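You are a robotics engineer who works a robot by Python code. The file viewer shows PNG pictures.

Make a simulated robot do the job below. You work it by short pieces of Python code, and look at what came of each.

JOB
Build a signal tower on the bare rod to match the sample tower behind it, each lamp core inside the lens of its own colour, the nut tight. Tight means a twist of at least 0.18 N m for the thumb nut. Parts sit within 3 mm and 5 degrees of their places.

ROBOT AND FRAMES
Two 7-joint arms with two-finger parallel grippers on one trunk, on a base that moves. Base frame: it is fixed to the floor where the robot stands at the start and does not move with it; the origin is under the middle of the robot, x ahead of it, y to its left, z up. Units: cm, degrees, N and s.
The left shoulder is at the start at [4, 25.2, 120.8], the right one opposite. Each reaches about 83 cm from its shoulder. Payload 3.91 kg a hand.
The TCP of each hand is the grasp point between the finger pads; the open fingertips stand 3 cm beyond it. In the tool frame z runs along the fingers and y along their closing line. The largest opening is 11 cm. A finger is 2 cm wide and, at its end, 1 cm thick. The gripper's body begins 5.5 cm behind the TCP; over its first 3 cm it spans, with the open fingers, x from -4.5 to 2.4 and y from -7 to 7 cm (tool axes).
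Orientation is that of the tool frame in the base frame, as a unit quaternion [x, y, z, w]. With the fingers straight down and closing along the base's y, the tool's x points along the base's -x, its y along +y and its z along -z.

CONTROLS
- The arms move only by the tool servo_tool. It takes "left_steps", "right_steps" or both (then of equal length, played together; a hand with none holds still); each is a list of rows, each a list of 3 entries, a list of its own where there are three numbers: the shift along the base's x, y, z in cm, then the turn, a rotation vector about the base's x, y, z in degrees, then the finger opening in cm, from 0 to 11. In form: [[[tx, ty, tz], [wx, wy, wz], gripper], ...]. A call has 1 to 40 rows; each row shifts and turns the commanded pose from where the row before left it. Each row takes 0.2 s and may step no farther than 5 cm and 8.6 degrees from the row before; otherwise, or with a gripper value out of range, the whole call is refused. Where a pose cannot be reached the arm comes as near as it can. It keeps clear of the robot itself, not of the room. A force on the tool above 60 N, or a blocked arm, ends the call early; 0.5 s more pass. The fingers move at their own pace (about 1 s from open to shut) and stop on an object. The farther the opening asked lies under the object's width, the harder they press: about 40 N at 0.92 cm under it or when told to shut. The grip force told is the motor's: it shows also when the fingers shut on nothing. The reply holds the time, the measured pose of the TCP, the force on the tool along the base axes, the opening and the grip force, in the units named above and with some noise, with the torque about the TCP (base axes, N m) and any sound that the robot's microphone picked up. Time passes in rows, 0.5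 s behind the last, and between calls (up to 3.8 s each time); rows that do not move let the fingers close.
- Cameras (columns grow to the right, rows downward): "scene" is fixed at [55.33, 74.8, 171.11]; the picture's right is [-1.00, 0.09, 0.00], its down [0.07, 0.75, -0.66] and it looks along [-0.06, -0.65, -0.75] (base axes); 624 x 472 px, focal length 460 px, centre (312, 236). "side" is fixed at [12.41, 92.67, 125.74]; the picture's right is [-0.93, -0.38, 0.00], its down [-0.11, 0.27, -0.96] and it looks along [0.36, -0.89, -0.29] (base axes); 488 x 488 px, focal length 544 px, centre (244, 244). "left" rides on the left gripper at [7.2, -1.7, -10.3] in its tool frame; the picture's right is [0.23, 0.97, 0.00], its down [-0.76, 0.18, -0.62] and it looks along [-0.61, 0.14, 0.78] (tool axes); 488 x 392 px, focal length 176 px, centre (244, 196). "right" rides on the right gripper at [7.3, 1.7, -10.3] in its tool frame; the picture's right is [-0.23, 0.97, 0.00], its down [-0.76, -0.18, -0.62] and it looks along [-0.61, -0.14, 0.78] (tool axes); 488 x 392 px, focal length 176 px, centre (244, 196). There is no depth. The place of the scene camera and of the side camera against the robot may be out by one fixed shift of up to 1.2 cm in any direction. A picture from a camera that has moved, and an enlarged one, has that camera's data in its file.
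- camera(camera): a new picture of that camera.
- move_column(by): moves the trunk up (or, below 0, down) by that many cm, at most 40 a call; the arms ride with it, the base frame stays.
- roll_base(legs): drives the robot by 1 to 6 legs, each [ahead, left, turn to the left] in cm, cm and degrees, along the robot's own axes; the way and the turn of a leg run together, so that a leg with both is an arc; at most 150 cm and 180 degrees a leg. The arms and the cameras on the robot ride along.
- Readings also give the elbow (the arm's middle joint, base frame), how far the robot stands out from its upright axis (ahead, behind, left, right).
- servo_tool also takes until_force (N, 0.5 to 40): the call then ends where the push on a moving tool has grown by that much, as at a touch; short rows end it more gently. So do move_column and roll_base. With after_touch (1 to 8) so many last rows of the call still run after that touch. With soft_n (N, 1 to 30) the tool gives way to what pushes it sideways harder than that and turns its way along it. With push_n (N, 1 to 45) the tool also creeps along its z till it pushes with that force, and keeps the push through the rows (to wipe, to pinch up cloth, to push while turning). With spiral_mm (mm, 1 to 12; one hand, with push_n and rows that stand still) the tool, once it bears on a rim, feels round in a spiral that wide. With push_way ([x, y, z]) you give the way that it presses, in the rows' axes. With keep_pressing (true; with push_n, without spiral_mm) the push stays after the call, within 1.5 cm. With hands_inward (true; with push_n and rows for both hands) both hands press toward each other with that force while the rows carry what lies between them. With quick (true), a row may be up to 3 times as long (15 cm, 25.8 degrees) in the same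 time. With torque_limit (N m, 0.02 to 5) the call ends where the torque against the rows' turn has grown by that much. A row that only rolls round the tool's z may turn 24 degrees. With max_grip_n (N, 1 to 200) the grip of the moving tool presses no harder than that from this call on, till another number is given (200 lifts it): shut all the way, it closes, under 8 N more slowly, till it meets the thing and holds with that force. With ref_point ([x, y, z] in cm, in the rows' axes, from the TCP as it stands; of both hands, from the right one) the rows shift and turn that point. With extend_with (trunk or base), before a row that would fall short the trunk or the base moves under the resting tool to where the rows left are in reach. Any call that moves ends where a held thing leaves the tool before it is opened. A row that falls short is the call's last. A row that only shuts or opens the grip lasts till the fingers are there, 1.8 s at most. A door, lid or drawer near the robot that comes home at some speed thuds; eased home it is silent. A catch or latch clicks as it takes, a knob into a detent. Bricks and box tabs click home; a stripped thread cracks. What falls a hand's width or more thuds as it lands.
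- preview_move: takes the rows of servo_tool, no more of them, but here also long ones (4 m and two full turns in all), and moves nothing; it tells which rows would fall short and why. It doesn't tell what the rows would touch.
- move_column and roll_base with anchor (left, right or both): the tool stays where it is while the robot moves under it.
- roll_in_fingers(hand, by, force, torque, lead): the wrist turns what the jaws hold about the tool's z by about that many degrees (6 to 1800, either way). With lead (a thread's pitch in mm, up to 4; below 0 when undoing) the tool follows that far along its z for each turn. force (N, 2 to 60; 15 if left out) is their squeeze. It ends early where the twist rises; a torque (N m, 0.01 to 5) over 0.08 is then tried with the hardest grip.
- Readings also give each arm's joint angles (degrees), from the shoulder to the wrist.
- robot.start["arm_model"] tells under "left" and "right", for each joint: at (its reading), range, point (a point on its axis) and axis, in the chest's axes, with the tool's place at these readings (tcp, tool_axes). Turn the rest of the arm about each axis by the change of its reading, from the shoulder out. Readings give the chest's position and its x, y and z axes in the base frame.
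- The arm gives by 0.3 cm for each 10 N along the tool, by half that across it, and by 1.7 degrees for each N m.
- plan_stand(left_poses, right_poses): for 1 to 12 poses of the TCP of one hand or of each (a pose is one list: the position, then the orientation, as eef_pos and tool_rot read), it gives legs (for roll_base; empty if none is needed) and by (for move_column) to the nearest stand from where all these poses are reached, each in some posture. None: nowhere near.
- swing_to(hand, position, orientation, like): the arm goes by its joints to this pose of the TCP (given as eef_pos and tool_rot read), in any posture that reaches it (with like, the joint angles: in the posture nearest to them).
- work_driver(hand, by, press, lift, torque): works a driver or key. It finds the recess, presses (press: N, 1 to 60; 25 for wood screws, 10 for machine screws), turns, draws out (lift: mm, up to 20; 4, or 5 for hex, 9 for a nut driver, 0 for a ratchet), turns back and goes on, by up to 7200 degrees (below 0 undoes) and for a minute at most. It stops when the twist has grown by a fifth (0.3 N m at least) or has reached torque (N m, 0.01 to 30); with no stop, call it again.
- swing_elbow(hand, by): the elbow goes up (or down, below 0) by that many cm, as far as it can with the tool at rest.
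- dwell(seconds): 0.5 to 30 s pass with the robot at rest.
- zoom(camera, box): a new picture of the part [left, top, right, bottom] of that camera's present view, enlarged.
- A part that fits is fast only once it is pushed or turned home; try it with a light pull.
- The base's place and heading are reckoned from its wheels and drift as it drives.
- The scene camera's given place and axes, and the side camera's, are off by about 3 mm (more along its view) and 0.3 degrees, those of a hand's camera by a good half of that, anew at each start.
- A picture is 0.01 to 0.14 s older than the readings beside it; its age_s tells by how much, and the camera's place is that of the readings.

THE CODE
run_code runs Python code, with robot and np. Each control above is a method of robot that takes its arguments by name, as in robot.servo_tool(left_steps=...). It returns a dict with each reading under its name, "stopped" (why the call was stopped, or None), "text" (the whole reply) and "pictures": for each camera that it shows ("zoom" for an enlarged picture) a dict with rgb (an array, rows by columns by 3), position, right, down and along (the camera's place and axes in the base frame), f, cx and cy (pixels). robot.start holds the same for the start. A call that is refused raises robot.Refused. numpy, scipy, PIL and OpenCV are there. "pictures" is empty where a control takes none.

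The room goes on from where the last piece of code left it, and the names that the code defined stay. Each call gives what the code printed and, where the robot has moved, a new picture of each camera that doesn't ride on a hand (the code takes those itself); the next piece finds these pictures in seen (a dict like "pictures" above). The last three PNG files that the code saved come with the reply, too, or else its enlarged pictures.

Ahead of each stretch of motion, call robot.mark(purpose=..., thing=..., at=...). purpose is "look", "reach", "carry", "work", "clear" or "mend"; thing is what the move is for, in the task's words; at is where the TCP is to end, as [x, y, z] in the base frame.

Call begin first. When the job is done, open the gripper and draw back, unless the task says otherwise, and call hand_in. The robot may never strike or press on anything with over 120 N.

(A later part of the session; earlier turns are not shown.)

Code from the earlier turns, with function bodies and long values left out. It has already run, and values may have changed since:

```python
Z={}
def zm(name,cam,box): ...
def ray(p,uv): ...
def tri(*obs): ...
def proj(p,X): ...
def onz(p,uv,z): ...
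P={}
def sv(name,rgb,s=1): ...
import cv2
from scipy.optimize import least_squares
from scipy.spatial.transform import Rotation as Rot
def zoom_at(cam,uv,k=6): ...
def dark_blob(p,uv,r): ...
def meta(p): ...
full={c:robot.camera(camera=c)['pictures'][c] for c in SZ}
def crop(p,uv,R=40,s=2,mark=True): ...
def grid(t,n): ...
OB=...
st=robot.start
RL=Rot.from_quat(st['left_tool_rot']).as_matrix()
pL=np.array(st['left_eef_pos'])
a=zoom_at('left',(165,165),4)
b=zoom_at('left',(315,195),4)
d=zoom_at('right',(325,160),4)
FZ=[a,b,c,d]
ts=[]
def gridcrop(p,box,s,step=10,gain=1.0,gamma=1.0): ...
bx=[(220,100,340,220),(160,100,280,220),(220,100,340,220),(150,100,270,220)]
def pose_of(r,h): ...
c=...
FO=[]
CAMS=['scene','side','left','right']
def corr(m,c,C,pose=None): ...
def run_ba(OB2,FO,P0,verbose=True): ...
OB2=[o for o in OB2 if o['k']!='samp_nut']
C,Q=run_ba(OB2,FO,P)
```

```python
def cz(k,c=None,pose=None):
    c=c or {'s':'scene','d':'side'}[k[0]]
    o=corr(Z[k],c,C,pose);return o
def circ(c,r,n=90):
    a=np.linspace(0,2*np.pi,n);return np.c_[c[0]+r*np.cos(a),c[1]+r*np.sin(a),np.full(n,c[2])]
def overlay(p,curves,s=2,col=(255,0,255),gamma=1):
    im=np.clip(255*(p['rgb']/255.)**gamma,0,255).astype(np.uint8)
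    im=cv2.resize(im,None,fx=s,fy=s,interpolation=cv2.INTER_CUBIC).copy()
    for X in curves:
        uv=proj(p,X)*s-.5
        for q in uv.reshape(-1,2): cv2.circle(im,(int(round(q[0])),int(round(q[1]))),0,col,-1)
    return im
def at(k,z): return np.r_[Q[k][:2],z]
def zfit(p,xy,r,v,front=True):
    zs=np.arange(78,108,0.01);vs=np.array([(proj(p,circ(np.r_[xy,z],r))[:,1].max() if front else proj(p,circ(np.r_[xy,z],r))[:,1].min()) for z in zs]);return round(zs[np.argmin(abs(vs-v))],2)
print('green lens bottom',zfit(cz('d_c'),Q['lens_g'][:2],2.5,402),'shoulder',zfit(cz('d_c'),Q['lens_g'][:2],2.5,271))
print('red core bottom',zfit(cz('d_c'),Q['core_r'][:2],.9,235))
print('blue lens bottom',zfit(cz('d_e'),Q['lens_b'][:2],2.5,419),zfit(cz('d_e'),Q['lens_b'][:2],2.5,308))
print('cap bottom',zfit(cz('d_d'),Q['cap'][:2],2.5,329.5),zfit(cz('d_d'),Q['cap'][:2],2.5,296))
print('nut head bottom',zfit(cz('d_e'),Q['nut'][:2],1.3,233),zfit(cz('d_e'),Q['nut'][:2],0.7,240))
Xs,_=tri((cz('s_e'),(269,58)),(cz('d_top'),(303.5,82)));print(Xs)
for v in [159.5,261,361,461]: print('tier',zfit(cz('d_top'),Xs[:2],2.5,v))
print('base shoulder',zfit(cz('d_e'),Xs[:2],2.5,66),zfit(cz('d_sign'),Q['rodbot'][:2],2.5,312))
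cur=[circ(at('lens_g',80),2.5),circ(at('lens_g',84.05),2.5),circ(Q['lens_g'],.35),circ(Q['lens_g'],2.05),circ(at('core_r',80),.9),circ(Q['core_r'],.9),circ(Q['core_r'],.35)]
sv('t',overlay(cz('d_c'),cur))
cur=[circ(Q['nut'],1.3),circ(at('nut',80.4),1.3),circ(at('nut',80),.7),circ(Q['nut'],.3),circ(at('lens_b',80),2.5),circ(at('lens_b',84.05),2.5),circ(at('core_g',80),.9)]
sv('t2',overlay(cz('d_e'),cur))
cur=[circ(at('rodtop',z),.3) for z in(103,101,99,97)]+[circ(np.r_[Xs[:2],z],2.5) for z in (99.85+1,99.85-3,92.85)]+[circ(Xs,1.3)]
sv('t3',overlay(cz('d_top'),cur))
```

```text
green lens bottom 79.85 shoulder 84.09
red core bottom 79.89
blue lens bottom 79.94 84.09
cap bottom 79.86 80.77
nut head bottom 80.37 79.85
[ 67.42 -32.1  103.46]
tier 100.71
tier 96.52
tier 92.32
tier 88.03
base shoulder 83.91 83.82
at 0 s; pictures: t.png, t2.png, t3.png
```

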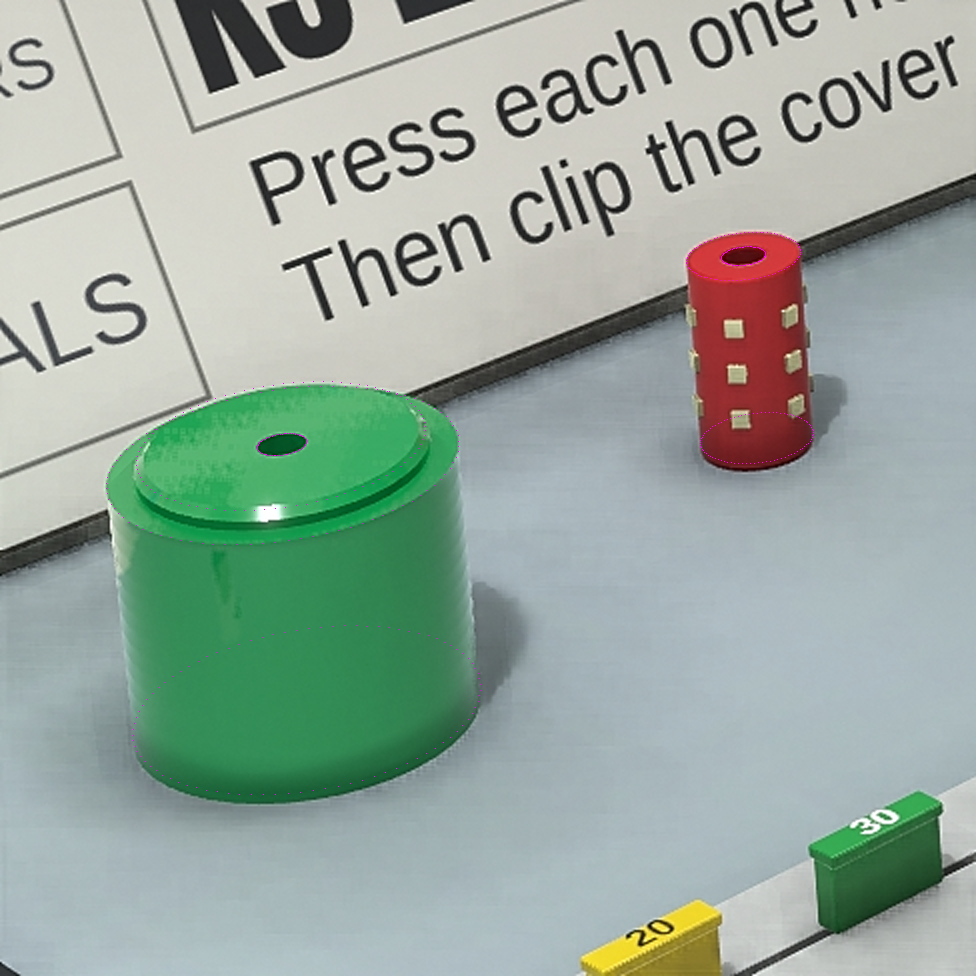

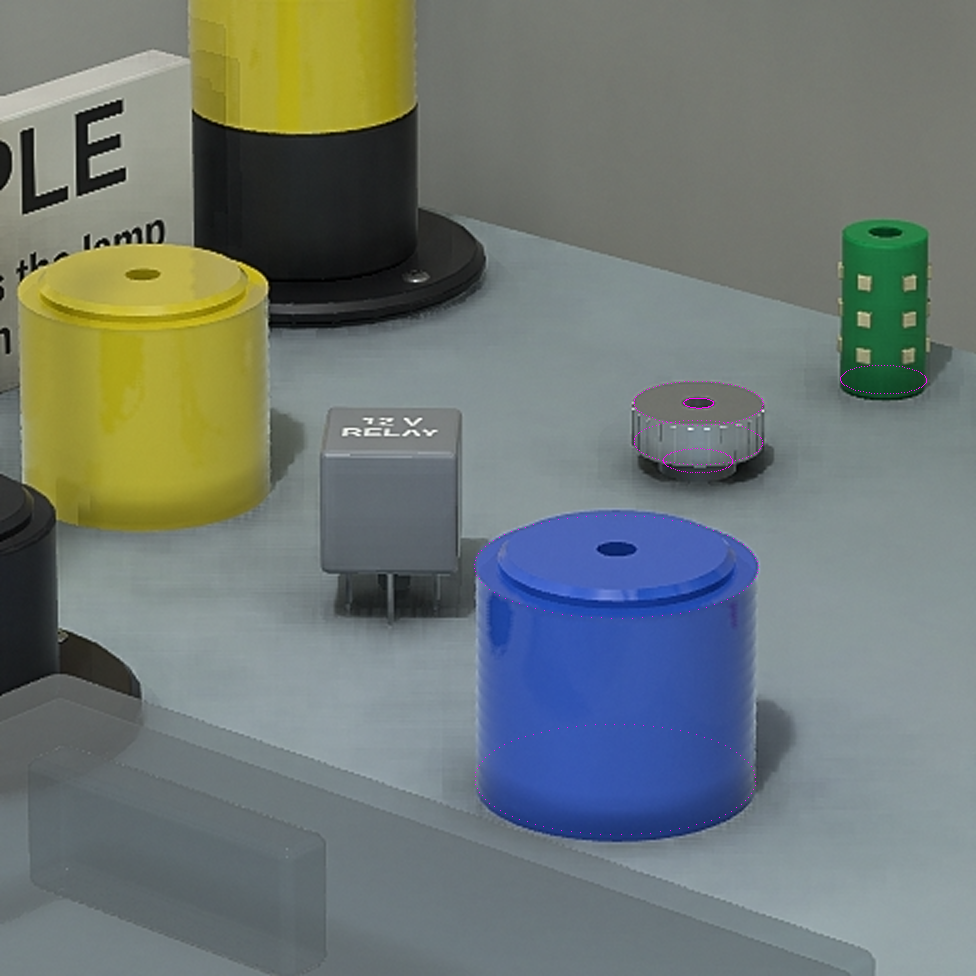

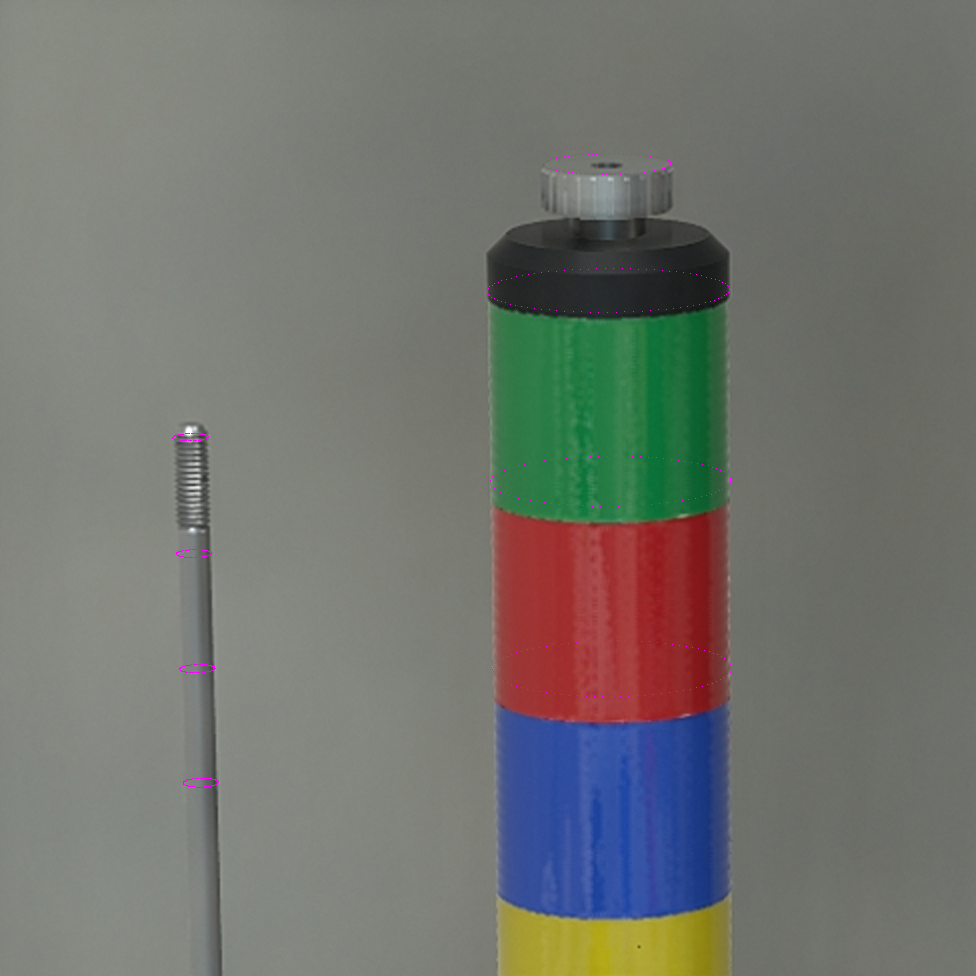

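```python
TZ=79.87
fs=corr(full['scene'],'scene',C);fd=corr(full['side'],'side',C)
fr=corr(full['right'],'right',C,pose_of(st,'right'));fl=corr(full['left'],'left',C,pose_of(st,'left'))
print('chart top far',tri((fs,(165.5,165.5)),(fd,(121,172))),'bottom far',tri((fs,(245.5,258)),(fd,(171.5,306))),'bottom near',onz(fs,(167,421),TZ))
Xc,_=tri((fs,(165.5,165.5)),(fd,(121,172)));print('top near',onz(fs,(40.5,337),Xc[2]))
print('sign top',tri((cz('s_sign'),(128,229)),(cz('d_sign'),(130,151))),tri((cz('s_sign'),(149,230)),(cz('d_sign'),(147,156))),tri((cz('s_sign'),(269,17)),(cz('d_sign'),(384,82))))
print('relay top',tri((cz('s_b'),(367,153)),(cz('d_e'),(196,211))))
for uv in [(275,240),(345,250),(335,292),(261,280)]: print('cover?',onz(fs,uv,TZ+4))
print('cover corner',tri((cz('s_b'),(381,391)),(cz('d_sign'),(325,361))))
for uv in [(303,305),(332,311),(312,393),(279,386)]: print('strip',onz(fs,uv,TZ+.7))
for uv in [(202,386),(263,400),(240,472),(167,472)]: print('box',onz(fs,uv,TZ+2.5))
print('relay2',onz(fs,(288,460),TZ+3))
for uv in [(202,152),(382,179),(321,472),(10,472)]: print('table',onz(fs,uv,TZ))
xs=np.arange(100,20,-.1);ys=np.arange(62,-45,-.1)
G=np.stack(np.meshgrid(xs,ys,indexing='ij'),-1);G=np.concatenate([G,np.full(G.shape[:2]+(1,),TZ)],-1)
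uv=proj(fs,G.reshape(-1,3)).reshape(G.shape[0],G.shape[1],2).astype(np.float32)-.5
im=cv2.remap(fs['rgb'],uv[...,0],uv[...,1],cv2.INTER_CUBIC).copy()
for x in range(30,100,10): cv2.line(im,(0,int((100-x)*10)),(1070,int((100-x)*10)),(255,0,255),1);cv2.putText(im,str(x),(2,int((100-x)*10)-2),0,.5,(255,0,255),1)
for y in range(-40,62,10): cv2.line(im,(int((62-y)*10),0),(int((62-y)*10),800),(255,0,255),1);cv2.putText(im,str(y),(int((62-y)*10)+2,14),0,.5,(255,0,255),1)
sv('t',im)
sv('t2',gridcrop(Z['d_top'],(70,200,130,280),10))
```

```text
chart top far (array([ 79.84,  -3.57, 106.28]), [0.003, 0.003]) bottom far (array([65.61,  2.4 , 80.45]), [0.032, 0.032]) bottom near [80.55 40.84 79.87]
top near [ 94.29  35.9  106.28]
sign top (array([ 74.05, -14.15,  85.88]), [0.024, 0.024]) (array([ 73.17, -14.09,  85.8 ]), [0.005, 0.005]) (array([ 68.26, -27.96,  85.82]), [0.012, 0.012])
relay top (array([ 57.93, -14.34,  83.56]), [0.114, 0.114])
cover? [58.01  0.11 83.87]
cover? [41.19  4.78 83.87]
cover? [45.08 16.69 83.87]
cover? [61.65 11.92 83.87]
cover corner (array([57.87,  0.13, 83.95]), [0.018, 0.018])
strip [52.41 17.39 80.57]
strip [45.98 19.55 80.57]
strip [52.16 38.07 80.57]
strip [58.67 36.05 80.57]
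box [73.77 35.49 82.37]
box [61.81 39.34 82.37]
box [66.06 51.79 82.37]
box [78.82 50.67 82.37]
relay2 [57.55 50.7  82.87]
table [ 79.38 -41.05  79.87]
table [ 26.17 -24.    79.87]
table [51.79 52.43 79.87]
table [107.7   47.53  79.87]
at 0 s; pictures: t.png, t2.png
```

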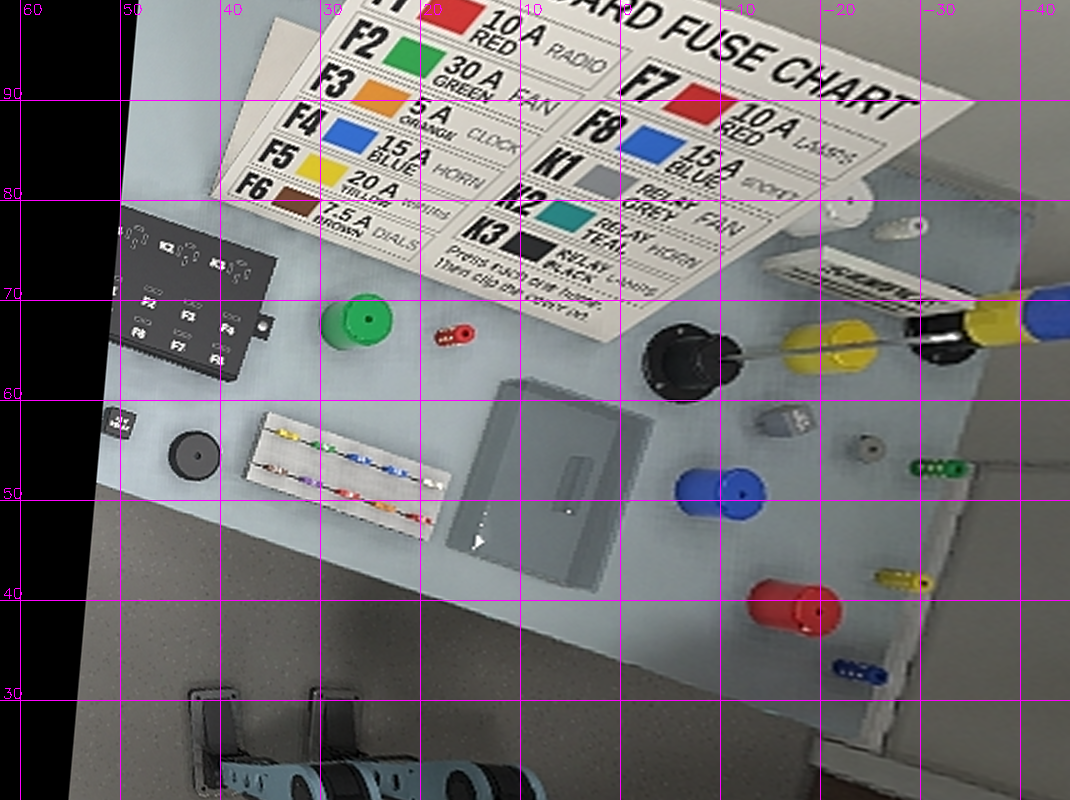

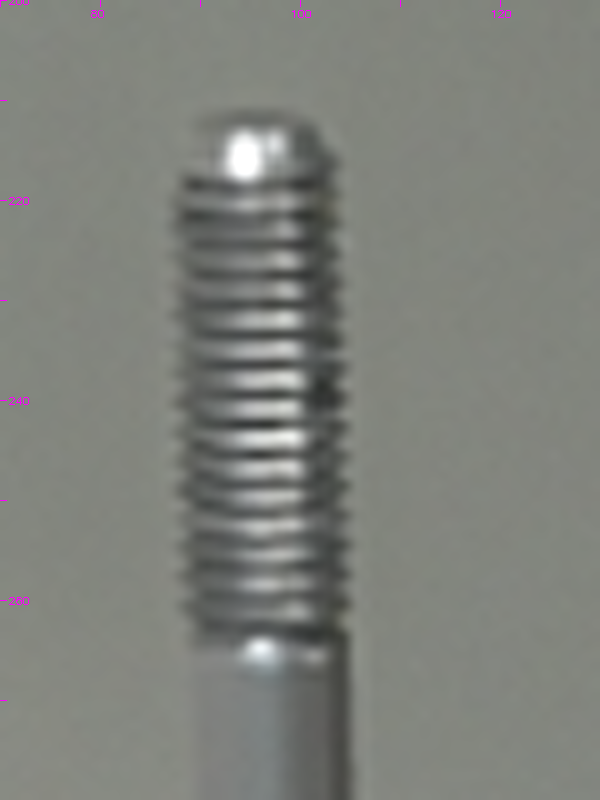

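```python
AM=st['arm_model']
last=st
def chest(r): return np.array(r['chest position'],float),np.array(r['chest axes'],float).T
def fk(h,q,r=None,allp=False):
    m=AM[h];R_=np.eye(3);t=np.zeros(3);pts=[]
    for i in range(7):
        a=np.array(m['axis'][i]);a=a/np.linalg.norm(a);p=np.array(m['point'][i])
        pts.append(R_@p+t)
        Ri=Rot.from_rotvec(a*(q[i]-m['at'][i]),degrees=True).as_matrix()
        t=t+R_@(p-Ri@p);R_=R_@Ri
    cp,cR=chest(r or last)
    T=R_@np.array(m['tcp'])+t;Rt=R_@np.array(m['tool_axes']).T
    if allp:return cp+cR@T,cR@Rt,[cp+cR@p for p in pts]
    return cp+cR@T,cR@Rt
def ik(h,p,R_,q0,w=0.01,qref=None):
    lo,hi=np.array(AM[h]['range']).T;qref=np.array(q0 if qref is None else qref,float)
    def f(q):
        a,b=fk(h,q);return np.r_[a-p,Rot.from_matrix(b@R_.T).as_rotvec(degrees=True)*.3,w*(q-qref)*.1]
    s=least_squares(f,np.clip(q0,lo+2.1,hi-2.1),bounds=(lo+2,hi-2));return s.x,np.linalg.norm(s.fun[:6])
def RT(psi,th):
    # fingers heading psi, tilted th from straight down, camera on top/far side
    p,t=np.radians([psi,th]);f=np.array([np.cos(p),np.sin(p),0]);u=np.array([0,0,1.])
    z=f*np.sin(t)-u*np.cos(t);x=f*np.cos(t)+u*np.sin(t);return np.c_[x,np.cross(z,x),z]
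print(fk('right',st['right_joint angles']),fk('left',st['left_joint angles'])[0])
rng=np.random.default_rng(0)
def sols(h,p,R_,n=14):
    lo,hi=np.array(AM[h]['range']).T;out=[]
    for i in range(n):
        q,e=ik(h,np.array(p,float),R_,rng.uniform(lo*.8+hi*.2,lo*.2+hi*.8),w=0.001)
        if e<.1: out.append((q,fk(h,q,allp=True)[2][3]))
    for q,el in sorted(out,key=lambda a:a[1][2]):print('  ',q.round(0),el.round(0))
for nm,p,R_ in [('core_y',(41.5,-27,83),RT(35,55)),('rod top',(62.5,-6.5,107),RT(25,55)),('rod low',(62.5,-6.5,87),RT(25,55))]:
    print(nm);sols('right',p,R_)
zm('s_rg','scene',[370,0,520,200]);
```

```text
(array([ 26.41, -14.1 , 130.02]), array([[-1., -0., -0.],
       [-0.,  1., -0.],
       [ 0., -0., -1.]])) [ 33.4   15.06 121.33]
core_y
   [   8.   -3.   22.  118. -134.   76.  -56.] [  1. -24.  88.]
   [   3.   14.   11.  118. -129.   61.  -42.] [ -2. -34.  89.]
   [ 19. -21.  39. 118.  37. -90. 107.] [  7. -15.  89.]
   [ 19. -21.  39. 118.  37. -90. 107.] [  7. -15.  89.]
   [   1.   30.   -0.  118. -127.   47.  -29.] [ -1. -42.  92.]
   [   1.   31.   -1.  118. -127.   46.  -28.] [ -1. -42.  93.]
   [   4.   47.  -14.  118. -132.   32.  -11.] [  1. -49.  98.]
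   [   6.   53.  -19.  118. -136.   28.   -3.] [  2. -51. 100.]
   [   7.   54.  -20.  118. -136.   28.   -1.] [  3. -51. 100.]
   [   8.   55.  -22.  118. -138.   27.    1.] [  3. -52. 101.]
   [  13.   60.  -30.  118. -146.   22.   14.] [  5. -53. 103.]
   [  49.   72.  -76.  118.  -10.  -18. -109.] [ 11. -56. 110.]
   [ 66.  72. -96. 118. 157.  19.  88.] [ 13. -56. 112.]
   [  82.   71. -115.  118.  -33.  -22.  -78.] [ 16. -56. 114.]
rod top
   [ 56. -13.  -9.  99.   6. -84. 170.] [ 26. -17.  97.]
   [ 55. -21.  -2.  99.  -0. -85. 161.] [ 25. -13.  98.]
   [ 55. -21.  -2.  99.  -0. -85. 161.] [ 25. -13.  98.]
   [ 55. -21.  -2.  99.  -0. -85. 161.] [ 25. -13.  98.]
   [ 55. -21.  -2.  99.  -0. -85. 161.] [ 25. -13.  98.]
   [  61.    4.  -25.   99. -162.   80.    9.] [ 29. -26.  98.]
   [  67.   14.  -37.   99. -154.   76.   21.] [ 30. -32. 101.]
   [  68.   15.  -39.   99. -154.   75.   22.] [ 30. -32. 102.]
   [  74.   21.  -48.   99. -149.   71.   30.] [ 32. -35. 105.]
   [  76.   22.  -50.   99.   32.  -70. -148.] [ 32. -36. 105.]
   [  81.   26.  -58.   99. -145.   66.   38.] [ 32. -38. 108.]
   [ 107.   32.  -93.   99. -138.   50.   61.] [ 34. -40. 120.]
rod low
   [ 39. -20.   3.  85.   5. -56. 150.] [ 18. -14.  93.]
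   [ 39. -21.   3.  85.   5. -56. 149.] [ 18. -13.  93.]
   [ 39. -21.   3.  85.   5. -56. 149.] [ 18. -13.  93.]
   [ 39. -21.   3.  85.   5. -56. 149.] [ 18. -13.  93.]
   [  71.   26.  -75.   85.   17.  -41. -129.] [ 29. -37. 102.]
at 0 s; pictures: 071_zoom.png
```

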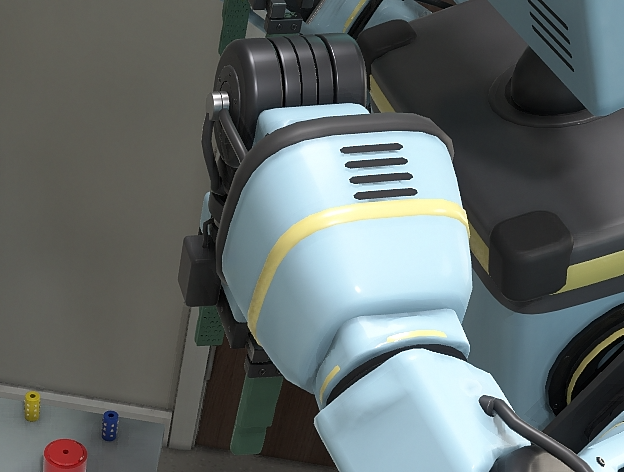

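```python
for uv in [(125,150),(210,157),(98,60),(30,62)]: print('wall foot',onz(fr,uv,0))
def smooth(n):
    t=np.linspace(0,1,n+1)[1:];return t*t*(3-2*t)*.7+.3*t
def path_rows(p0,R0,g0,wps,v=3.5,w=7.5,blend=3.0):
    """wps: list of (pos,R,grip); corners are rounded, speed eased at both ends."""
    Ps=[np.array(p0,float)]+[np.array(a[0],float) for a in wps];Rs=[R0]+[a[1] for a in wps];Gs=[g0]+[a[2] for a in wps]
    dp=[];dr=[];dg=[]
    for i in range(len(wps)):
        rv=Rot.from_matrix(Rs[i+1]@Rs[i].T).as_rotvec(degrees=True);d=Ps[i+1]-Ps[i]
        n=max(int(np.ceil(20*max(np.linalg.norm(d)/v,np.linalg.norm(rv)/w))),2)
        for j in range(n):
            dp.append(Ps[i]+d*(j+1)/n);dr.append(Rot.from_rotvec(rv*(j+1)/n,degrees=True).as_matrix()@Rs[i]);dg.append(Gs[i]+(Gs[i+1]-Gs[i])*(j+1)/n)
    k=int(blend*20)|1
    X=np.array([Ps[0]]*k+dp+[dp[-1]]*(k+20));G=np.array([g0]*k+dg+[dg[-1]]*(k+20))
    qs=Rot.from_matrix(np.array([R0]*k+dr+[dr[-1]]*(k+20))).as_quat()
    for i in range(1,len(qs)):
        if qs[i]@qs[i-1]<0: qs[i]*=-1
    cv=lambda A:np.array([np.convolve(A[:,j],np.ones(k)/k,'valid') for j in range(A.shape[1])]).T
    X=cv(X);qs=cv(qs);G=cv(G[:,None])[:,0]
    N=len(dp)+k-1;n=int(np.ceil(N/20));idx=np.round(np.linspace(0,N,n+1)).astype(int)[1:]
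    rows=[];pp=Ps[0];RR=R0;poses=[]
    for i in idx:
        Rn=Rot.from_quat(qs[i]).as_matrix()
        rows.append([(X[i]-pp).tolist(),Rot.from_matrix(Rn@RR.T).as_rotvec(degrees=True).tolist(),float(np.clip(G[i],0,11))]);pp=X[i];RR=Rn;poses.append((pp,RR))
    return rows,poses
def grasp_pose(xy,zg,psi,th,g):
    R_=RT(psi,th);return np.r_[xy[0],xy[1],zg]-R_[:,2]*g,R_
p0,R0=pose_of(st,'right')
pg,Rg=grasp_pose(Q['core_y'],TZ+2.0,30,55,1.8)
print(pg,'tip low',(pg+Rg@[-1,0,3])[2]-TZ,'body low',(pg+Rg@[-4.5,0,-5.5])-[0,0,TZ])
pre=pg+np.array([-3,-1.7,9])
rows,poses=path_rows(p0,R0,11,[(p0*.45+pre*.55+[3,0,0],RT(100,22),8),(pre,Rg,5)],w=8.2)
print(len(rows));print(robot.preview_move(right_steps=rows)['text'])
```

```text
wall foot [  57.31 -123.77    0.  ]
wall foot [ 79.6  -56.32   0.  ]
wall foot [   0.75 -102.14    0.  ]
wall foot [  -8.11 -144.73    0.  ]
[ 40.96 -27.19  82.9 ] tip low 0.4925562320897541 body low [ 34.82 -30.73   2.5 ]
23
every row is in reach
at 0 s; pictures: scene, side
```

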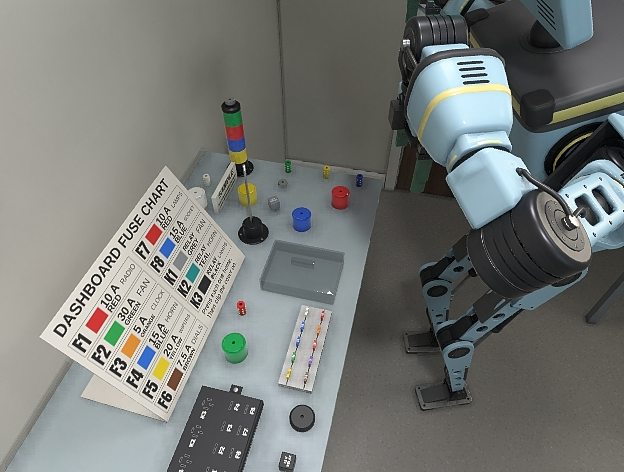

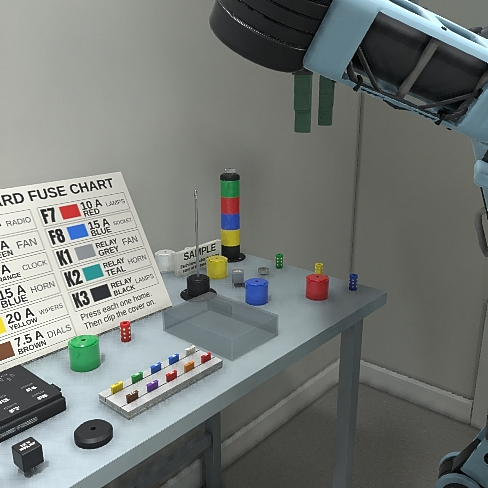

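```python
CMD={h:[*pose_of(st,h),11.0] for h in('left','right')}
def show(r,h):
    p,R_=pose_of(r,h);e=Rot.from_matrix(R_@CMD[h][1].T).as_rotvec(degrees=True)
    print(f"t={r['t']} stop={r['stopped']} {h} p={p} err={p-CMD[h][0]} rerr={e} F={r[h+'_contact_force']} T={r[h+'_torque']} gap={r[h+'_finger_gap']} gf={r[h+'_grasp_force']} q={r[h+'_joint angles']} el={r[h+'_elbow']}")
def run_rows(h,rows,quiet=False,**kw):
    global last
    r=robot.servo_tool(**{h+'_steps':rows},**kw);last=r
    p,R_,g=CMD[h]
    for a,b,g in rows: p=p+np.array(a);R_=Rot.from_rotvec(b,degrees=True).as_matrix()@R_
    CMD[h]=[p,R_,g]
    if not quiet: show(r,h)
    return r
def go(h,wps,v=3.5,w=7.5,blend=3.0,tail=0,**kw):
    rows,_=path_rows(*CMD[h],wps,v=v,w=w,blend=blend)
    rows+=[[[0,0,0],[0,0,0],rows[-1][2]]]*tail
    return run_rows(h,rows,**kw)
pg,Rg=grasp_pose(Q['core_y'],TZ+2.0,35,55,1.8)
pre=pg+np.array([-1.6,-1.1,7])
robot.mark(purpose='reach',thing='yellow lamp core',at=pg.round(1).tolist())
r=go('right',[(p0*.45+pre*.55+[3,0,0],RT(100,22),8),(pre,Rg,5)],w=8.2)
print(r['text']);print(r['pictures'].keys())
def cam(c):
    p=robot.camera(camera=c)['pictures'][c];return p
sv('h',cam('right')['rgb'],2)
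```

```text
t=5.5 stop=None right p=[ 39.69 -28.54  89.88] err=[ 0.26 -0.14 -0.02] rerr=[0.33 0.15 0.09] F=[-0.3, 0.2, -0.1] T=[0.04, -0.03, -0.01] gap=5.0 gf=0.0 q=[26.6, 80.2, -46.3, 129.5, -165.0, 19.4, 49.1] el=[7.15, -57.61, 113.46]
t: 5.5
left_eef_pos: [33.39, 15.01, 121.33]
left_tool_rot: [0.0, 1.0, 0.0, 0.0]
left_contact_force: [0.7, 0.0, -0.2]
left_torque: [-0.01, 0.01, 0.01]
left_finger_gap: 11.01
left_grasp_force: 0.1
left_joint angles: [130.7, 40.1, -77.0, 121.3, 119.6, -103.3, 86.8]
left_elbow: [28.82, 44.48, 131.85]
right_eef_pos: [39.69, -28.54, 89.88]
right_tool_rot: [0.846, 0.266, 0.44, -0.142]
right_contact_force: [-0.3, 0.2, -0.1]
right_torque: [0.04, -0.03, -0.01]
right_finger_gap: 5.0
right_grasp_force: 0.0
right_joint angles: [26.6, 80.2, -46.3, 129.5, -165.0, 19.4, 49.1]
right_elbow: [7.15, -57.61, 113.46]
right joints allow a turn about the tool's z of: [220.0, -220.0]
trunk travel left (down, up): [-46.4, 5.0]
robot x, y, heading: [-0.17, 0.04, 0.0]
stands out: [44.1, 28.0, 51.3, 64.9]
chest position: [2.21, 0.02, 121.42]
chest axes: [[0.9493, 0.0, -0.3143], [0.0, 1.0, 0.0], [0.3143, 0.0, 0.9493]]
dict_keys([])
at 6 s; pictures: scene, side, h.png
```

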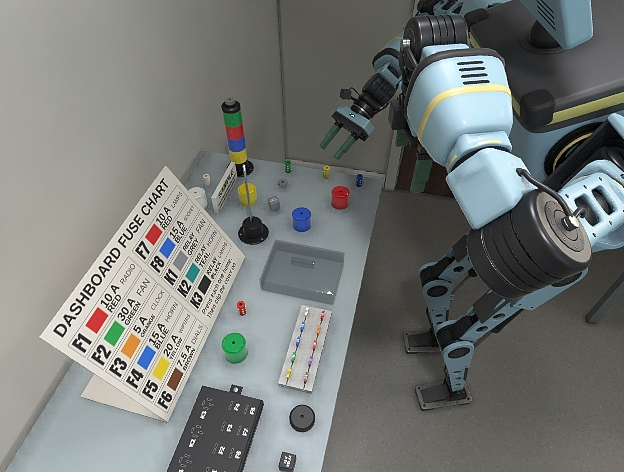

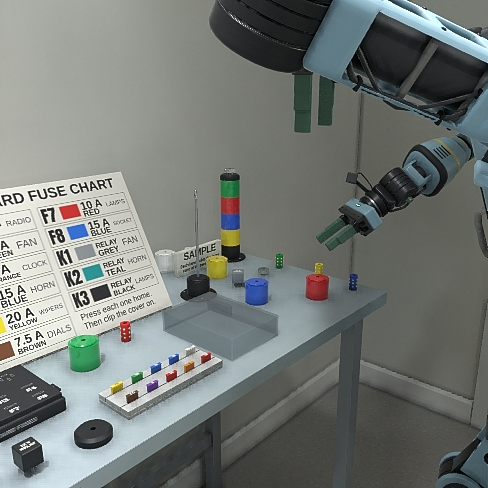

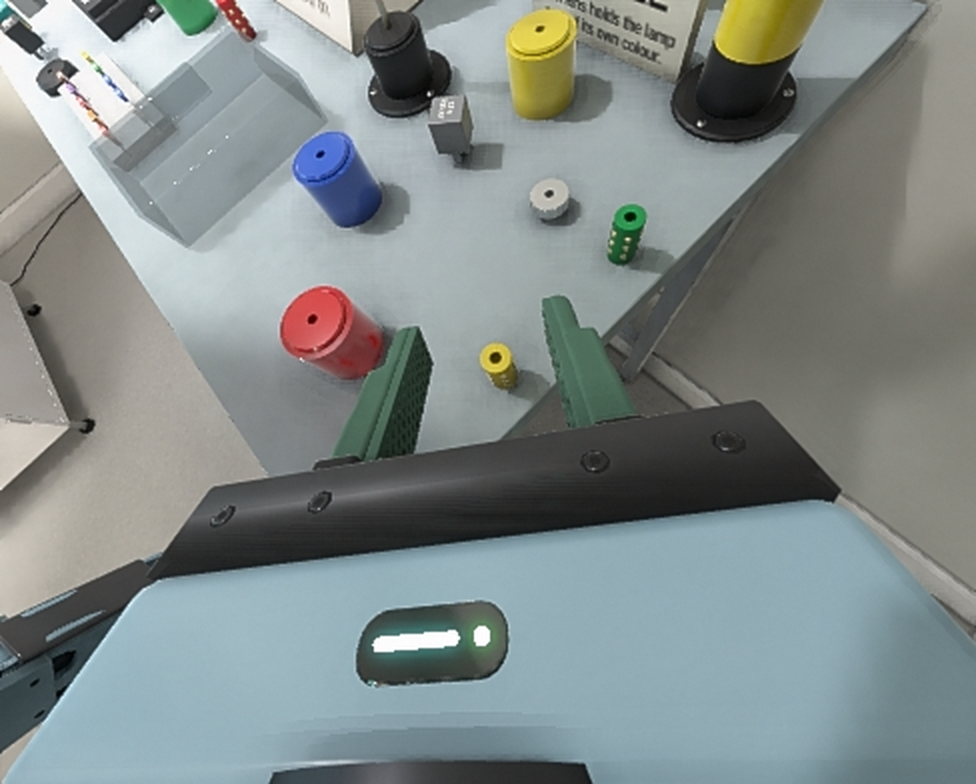

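```python
def hand_obs(h,keys,shot,r=None,show_=True):
    r0=robot.camera(camera=h);f0=r0['pictures'][h]
    pose=pose_of(r0 if h+'_eef_pos' in r0 else last,h);fc=corr(f0,h,C,pose);ts=[];out=[]
    for k in keys:
        X=Q[k];p=zoom_at(h,proj(fc,X));pc=corr(p,h,C,pose);dist=(X-pc['position'])@pc['along']
        uv,a=dark_blob(p,proj(pc,X),p['f']*0.68/dist)
        print(k,'pix',uv-proj(pc,X),'world',onz(pc,uv,X[2])-X)
        out.append(dict(c=h,m=meta(p),k=k,uv=uv,pose=pose,shot=shot,s=0.7));ts.append(crop(p,uv,60,2))
    if show_: sv('t',grid(ts,4))
    return out
o=hand_obs('right',['core_y','core_g','nut','lens_r','lens_b','lens_y'],'r1')
zm('d_g1','side',[305,140,425,260]);zm('s_g1','scene',[300,55,430,165])
pr,Rr=pose_of(last,'right')
def toolpts(L): return np.array([pr+Rr@np.array(q) for q in L])
def rodline(th,g,L=17): return toolpts([(s*np.sin(np.radians(th)),0,g-s*np.cos(np.radians(th))) for s in np.arange(0,L,.2)])
box=toolpts([(x,y,z) for x in(-4.5,2.4) for y in np.arange(-7,7.1,.25) for z in(-5.5,-8.5)])
sv('t2',overlay(cz('d_g1'),[rodline(55,1.8),toolpts([(7.3,1.7,-10.3)]),box],gamma=.7))
sv('t3',overlay(cz('s_g1'),[rodline(55,1.8),toolpts([(7.3,1.7,-10.3)]),box],gamma=.7))
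```

```text
core_y pix [-9.28 -1.69] world [-0.04  0.18  0.  ]
core_g pix [-10.7    0.49] world [-0.07  0.18  0.  ]
nut pix [-8.42  0.98] world [-0.08  0.17  0.  ]
lens_r pix [-6.29 -1.34] world [-0.03  0.15  0.  ]
lens_b pix [-4.52  1.23] world [-0.06  0.1   0.  ]
lens_y pix [-7.68  5.3 ] world [-0.19  0.11  0.  ]
at 6 s; pictures: t.png, t2.png, t3.png
```

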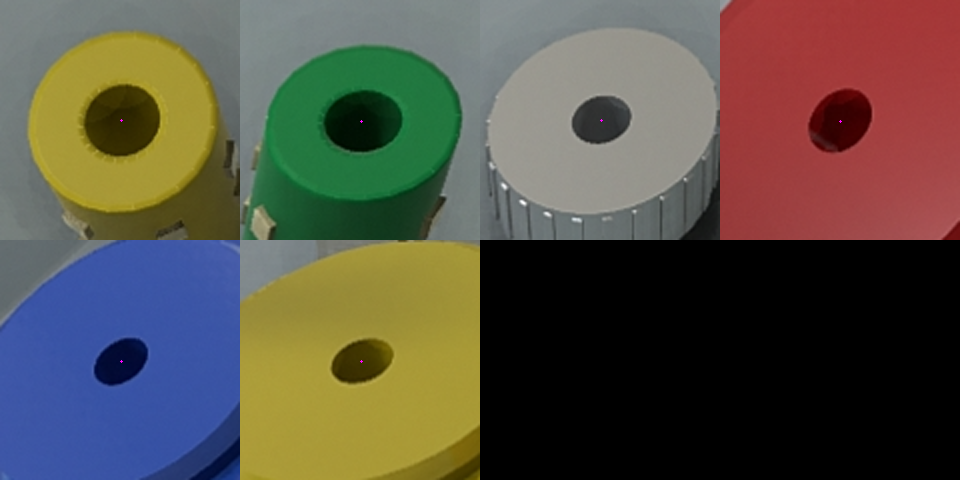

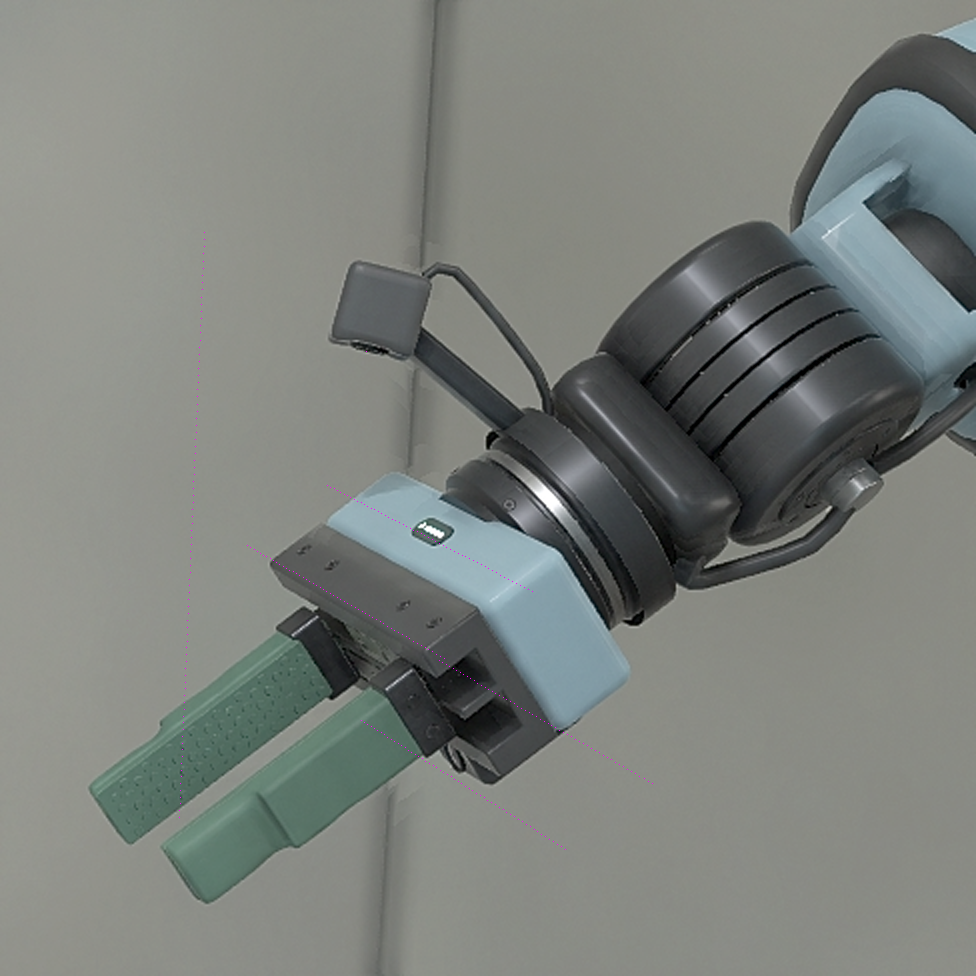

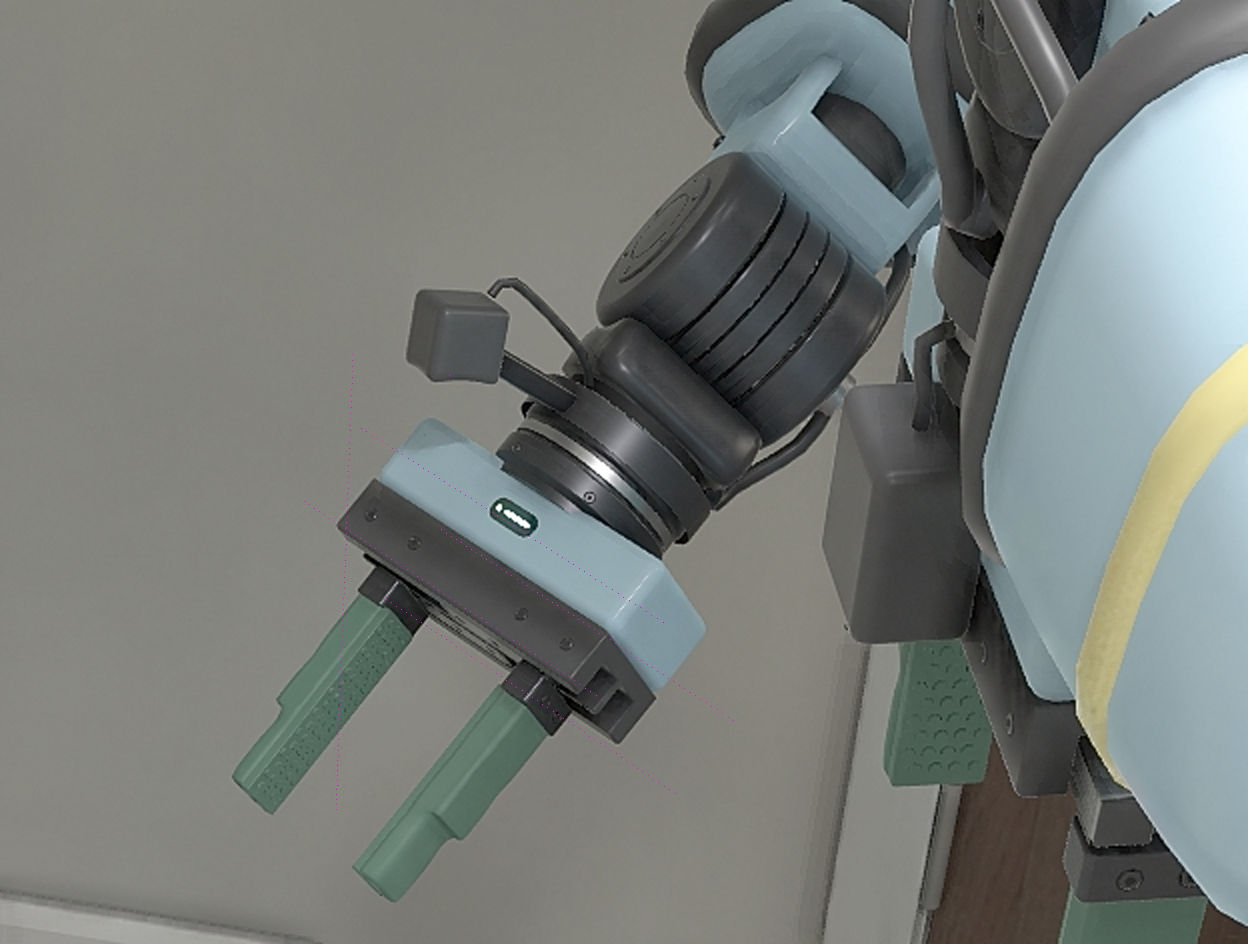

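```python
OB2+=o
r0=robot.camera(camera='right');print(r0.keys());print(r0['text'])
C,Q=run_ba(OB2,FO,Q)
pg,Rg=grasp_pose(Q['core_y'],TZ+2.0,35,55,1.8)
rows,_=path_rows(*CMD['right'],[(pg,Rg,4.5)],v=2.0)
print(len(rows),robot.preview_move(right_steps=rows)['text'])
q,e=ik('right',pg,Rg,last['right_joint angles']);print(q,e,fk('right',q,allp=True)[2][3])
print(fk('right',last['right_joint angles'])[0],last['right_eef_pos'])
```

```text
dict_keys(['stopped', 'text', 'taken', 'pictures'])
taken
cost 19.830640080874556 shift [ 0.19 -0.62 -0.33] finger 0.9695545779763914 2.9403030125721794
scene (array([ 0.06, -0.53, -0.48]), array([0.23, 0.08, 0.15]))
side (array([ 0.35, -0.81, -0.25]), array([ 0.28, -0.01,  0.02]))
left (array([ 0.24,  0.03, -0.21]), array([0.12, 0.09, 0.1 ]))
right (array([-0.09,  0.04,  0.11]), array([-0.1 , -0.15, -0.13]))
cap [54.36 42.83 81.26] [0.06 0.07 0.06]
core_b [ 33.2  -22.01  83.31] [0.04 0.03 0.06]
core_g [ 53.13 -29.7   83.31] [0.05 0.04 0.06]
core_r [66.18 17.77 83.31] [0.06 0.05 0.06]
core_y [ 42.17 -26.33  83.31] [0.04 0.03 0.06]
lens_b [50.75 -7.82 84.41] [0.04 0.03 0.06]
lens_g [67.42 27.67 84.41] [0.07 0.06 0.06]
lens_r [ 39.62 -15.09  84.41] [0.03 0.03 0.05]
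lens_w [ 78.69 -18.02  84.41] [0.07 0.07 0.06]
lens_y [ 64.91 -18.47  84.41] [0.06 0.04 0.06]
nut [ 55.03 -23.64  81.3 ] [0.05 0.04 0.06]
rodbot [63.58 -5.98 84.22] [0.07 0.1  0.09]
rodtop [ 63.58  -5.98 103.21] [0.06 0.1  0.07]
('left', (-1, -5.5), array([0.79, 1.37]))
('side', (-1, -5.5), array([ 0.47, -2.97]))
('side', (1, -5.5), array([-1.75, -3.11]))
7 every row is in reach
[  20.98   66.79  -43.29  118.79 -162.     18.41   35.05] 0.00026567501689183666 [  6.99 -54.96 105.9 ]
[ 39.75 -28.51  89.91] [39.69, -28.54, 89.88]
at 6 s; pictures: scene, side
```

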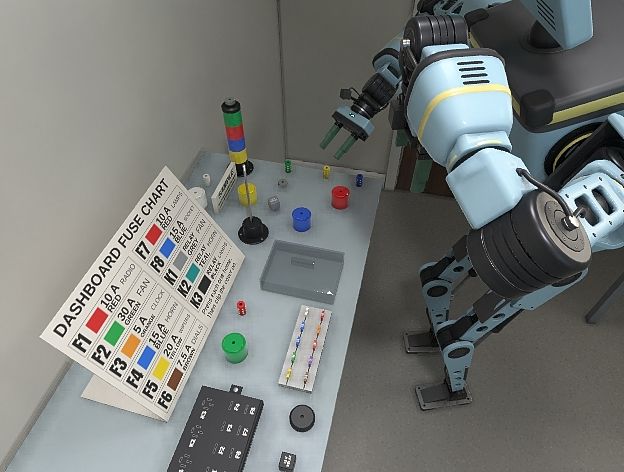

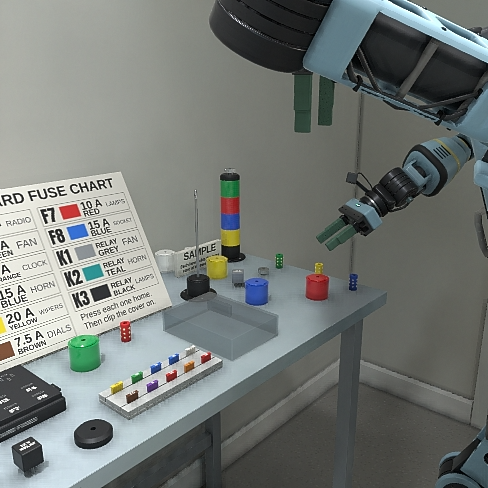

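```python
TZ=79.92
pg,Rg=grasp_pose(Q['core_y'],TZ+2.05,35,55,1.8)
r=go('right',[(pg,Rg,4.2)],v=2.0)
def where(h,k,X=None,r=None):
    """hole centre of part k seen by the hand camera, at known height"""
    X=Q[k] if X is None else X
    pose=pose_of(last,h);f0=corr(cam(h),h,C,pose)
    p=zoom_at(h,proj(f0,X),4);pc=corr(p,h,C,pose);dist=(X-pc['position'])@pc['along']
    uv,a=dark_blob(p,proj(pc,X),p['f']*0.68/dist);Y=onz(pc,uv,X[2])
    print(k,'world',Y,'diff',Y-X,'tool',pose[1].T@(Y-pose[0]))
    return Y,pc,dict(c=h,m=meta(p),k=k,uv=uv,pose=pose,shot=f'{h}{last["t"]}',s=1.0)
Y,pc,ob=where('right','core_y');sv('t',overlay(pc,[circ(Y,.37),circ(Y,.9)]))
```

```text
t=7.5 stop=None right p=[ 41.04 -27.12  82.91] err=[ 0.08  0.06 -0.09] rerr=[0.23 0.12 0.04] F=[-0.1, 1.0, 0.3] T=[0.0, 0.0, -0.01] gap=4.21 gf=0.1 q=[16.1, 63.9, -36.4, 118.4, -153.1, 19.6, 23.8] el=[5.62, -54.17, 104.37]
core_y world [ 42.   -26.16  83.31] diff [-0.17  0.17  0.  ] tool [ 1.09 -0.24  0.87]
at 8 s; pictures: scene, side, t.png
```

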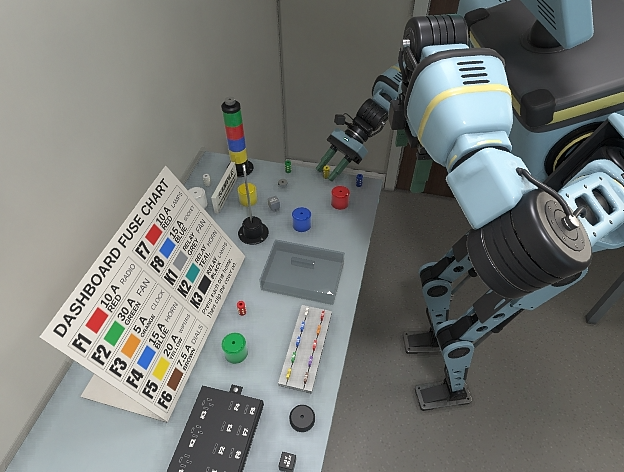

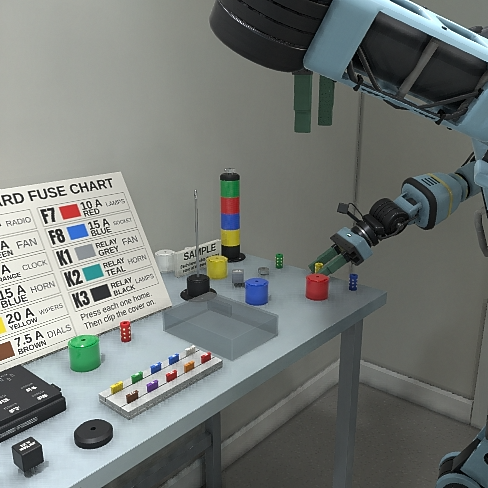

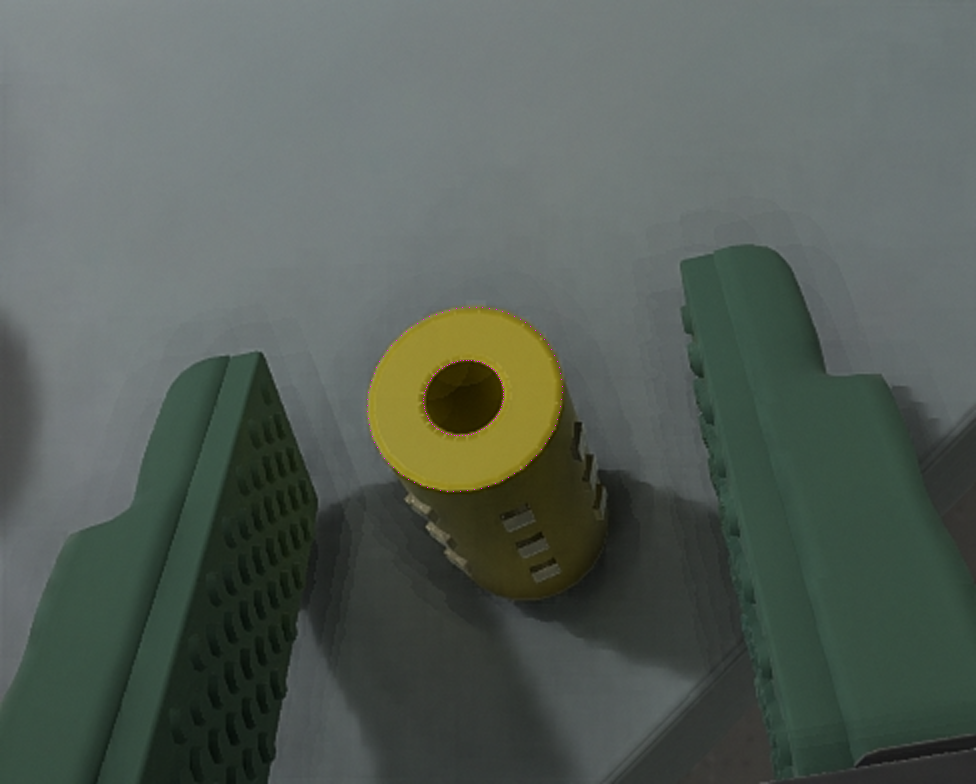

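```python
CT={}
for h in('left','right'):
    p_,R_=pose_of(st,h);m=st['pictures'][h]
    CT[h]=(R_.T@(m['position']-p_),R_.T@np.c_[m['right'],m['down'],m['along']]);print(h,CT[h][0])
def tool_from_cam(m,h):
    Rc=np.c_[m['right'],m['down'],m['along']];R_=Rc@CT[h][1].T
    U,_,Vt=np.linalg.svd(R_);R_=U@Vt
    return m['position']-R_@CT[h][0],R_
pt,Rt=tool_from_cam(ob['m'],'right');print(pt,last['right_eef_pos'],Rot.from_matrix(Rt@pose_of(last,'right')[1].T).as_rotvec(degrees=True))
def fingers(pose,gap,tip=2.94,w=.97):
    L=[]
    for s in(-1,1):
        L+=[(x,s*gap/2,tip) for x in np.linspace(-w,w,15)]+[(sx*w,s*gap/2,z) for sx in(-1,1) for z in np.linspace(-2,tip,30)]
    return pose[0]+np.array(L)@pose[1].T
sv('t',overlay(pc,[fingers((pt,Rt),4.21),circ(Q['core_y'],.9)],gamma=.7))
fs=corr(full['scene'],'scene',C);fd=corr(full['side'],'side',C)
a=corr(zoom_at('scene',proj(fs,Q['core_y'])),'scene',C);b=corr(zoom_at('side',proj(fd,Q['core_y'])),'side',C)
sv('t2',overlay(a,[fingers((pt,Rt),4.21),circ(Q['core_y'],.9)],gamma=.7,s=3)[400:1100,600:1400]);sv('t3',overlay(b,[fingers((pt,Rt),4.21),circ(Q['core_y'],.9)],gamma=.7,s=3)[300:1000,400:1200])
```

```text
left [  7.34  -1.79 -10.27]
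right [  7.12   1.76 -10.26]
[ 40.81 -26.97  83.17] [41.04, -27.12, 82.91] [-0.1   0.07 -0.09]
at 8 s; pictures: t.png, t2.png, t3.png
```

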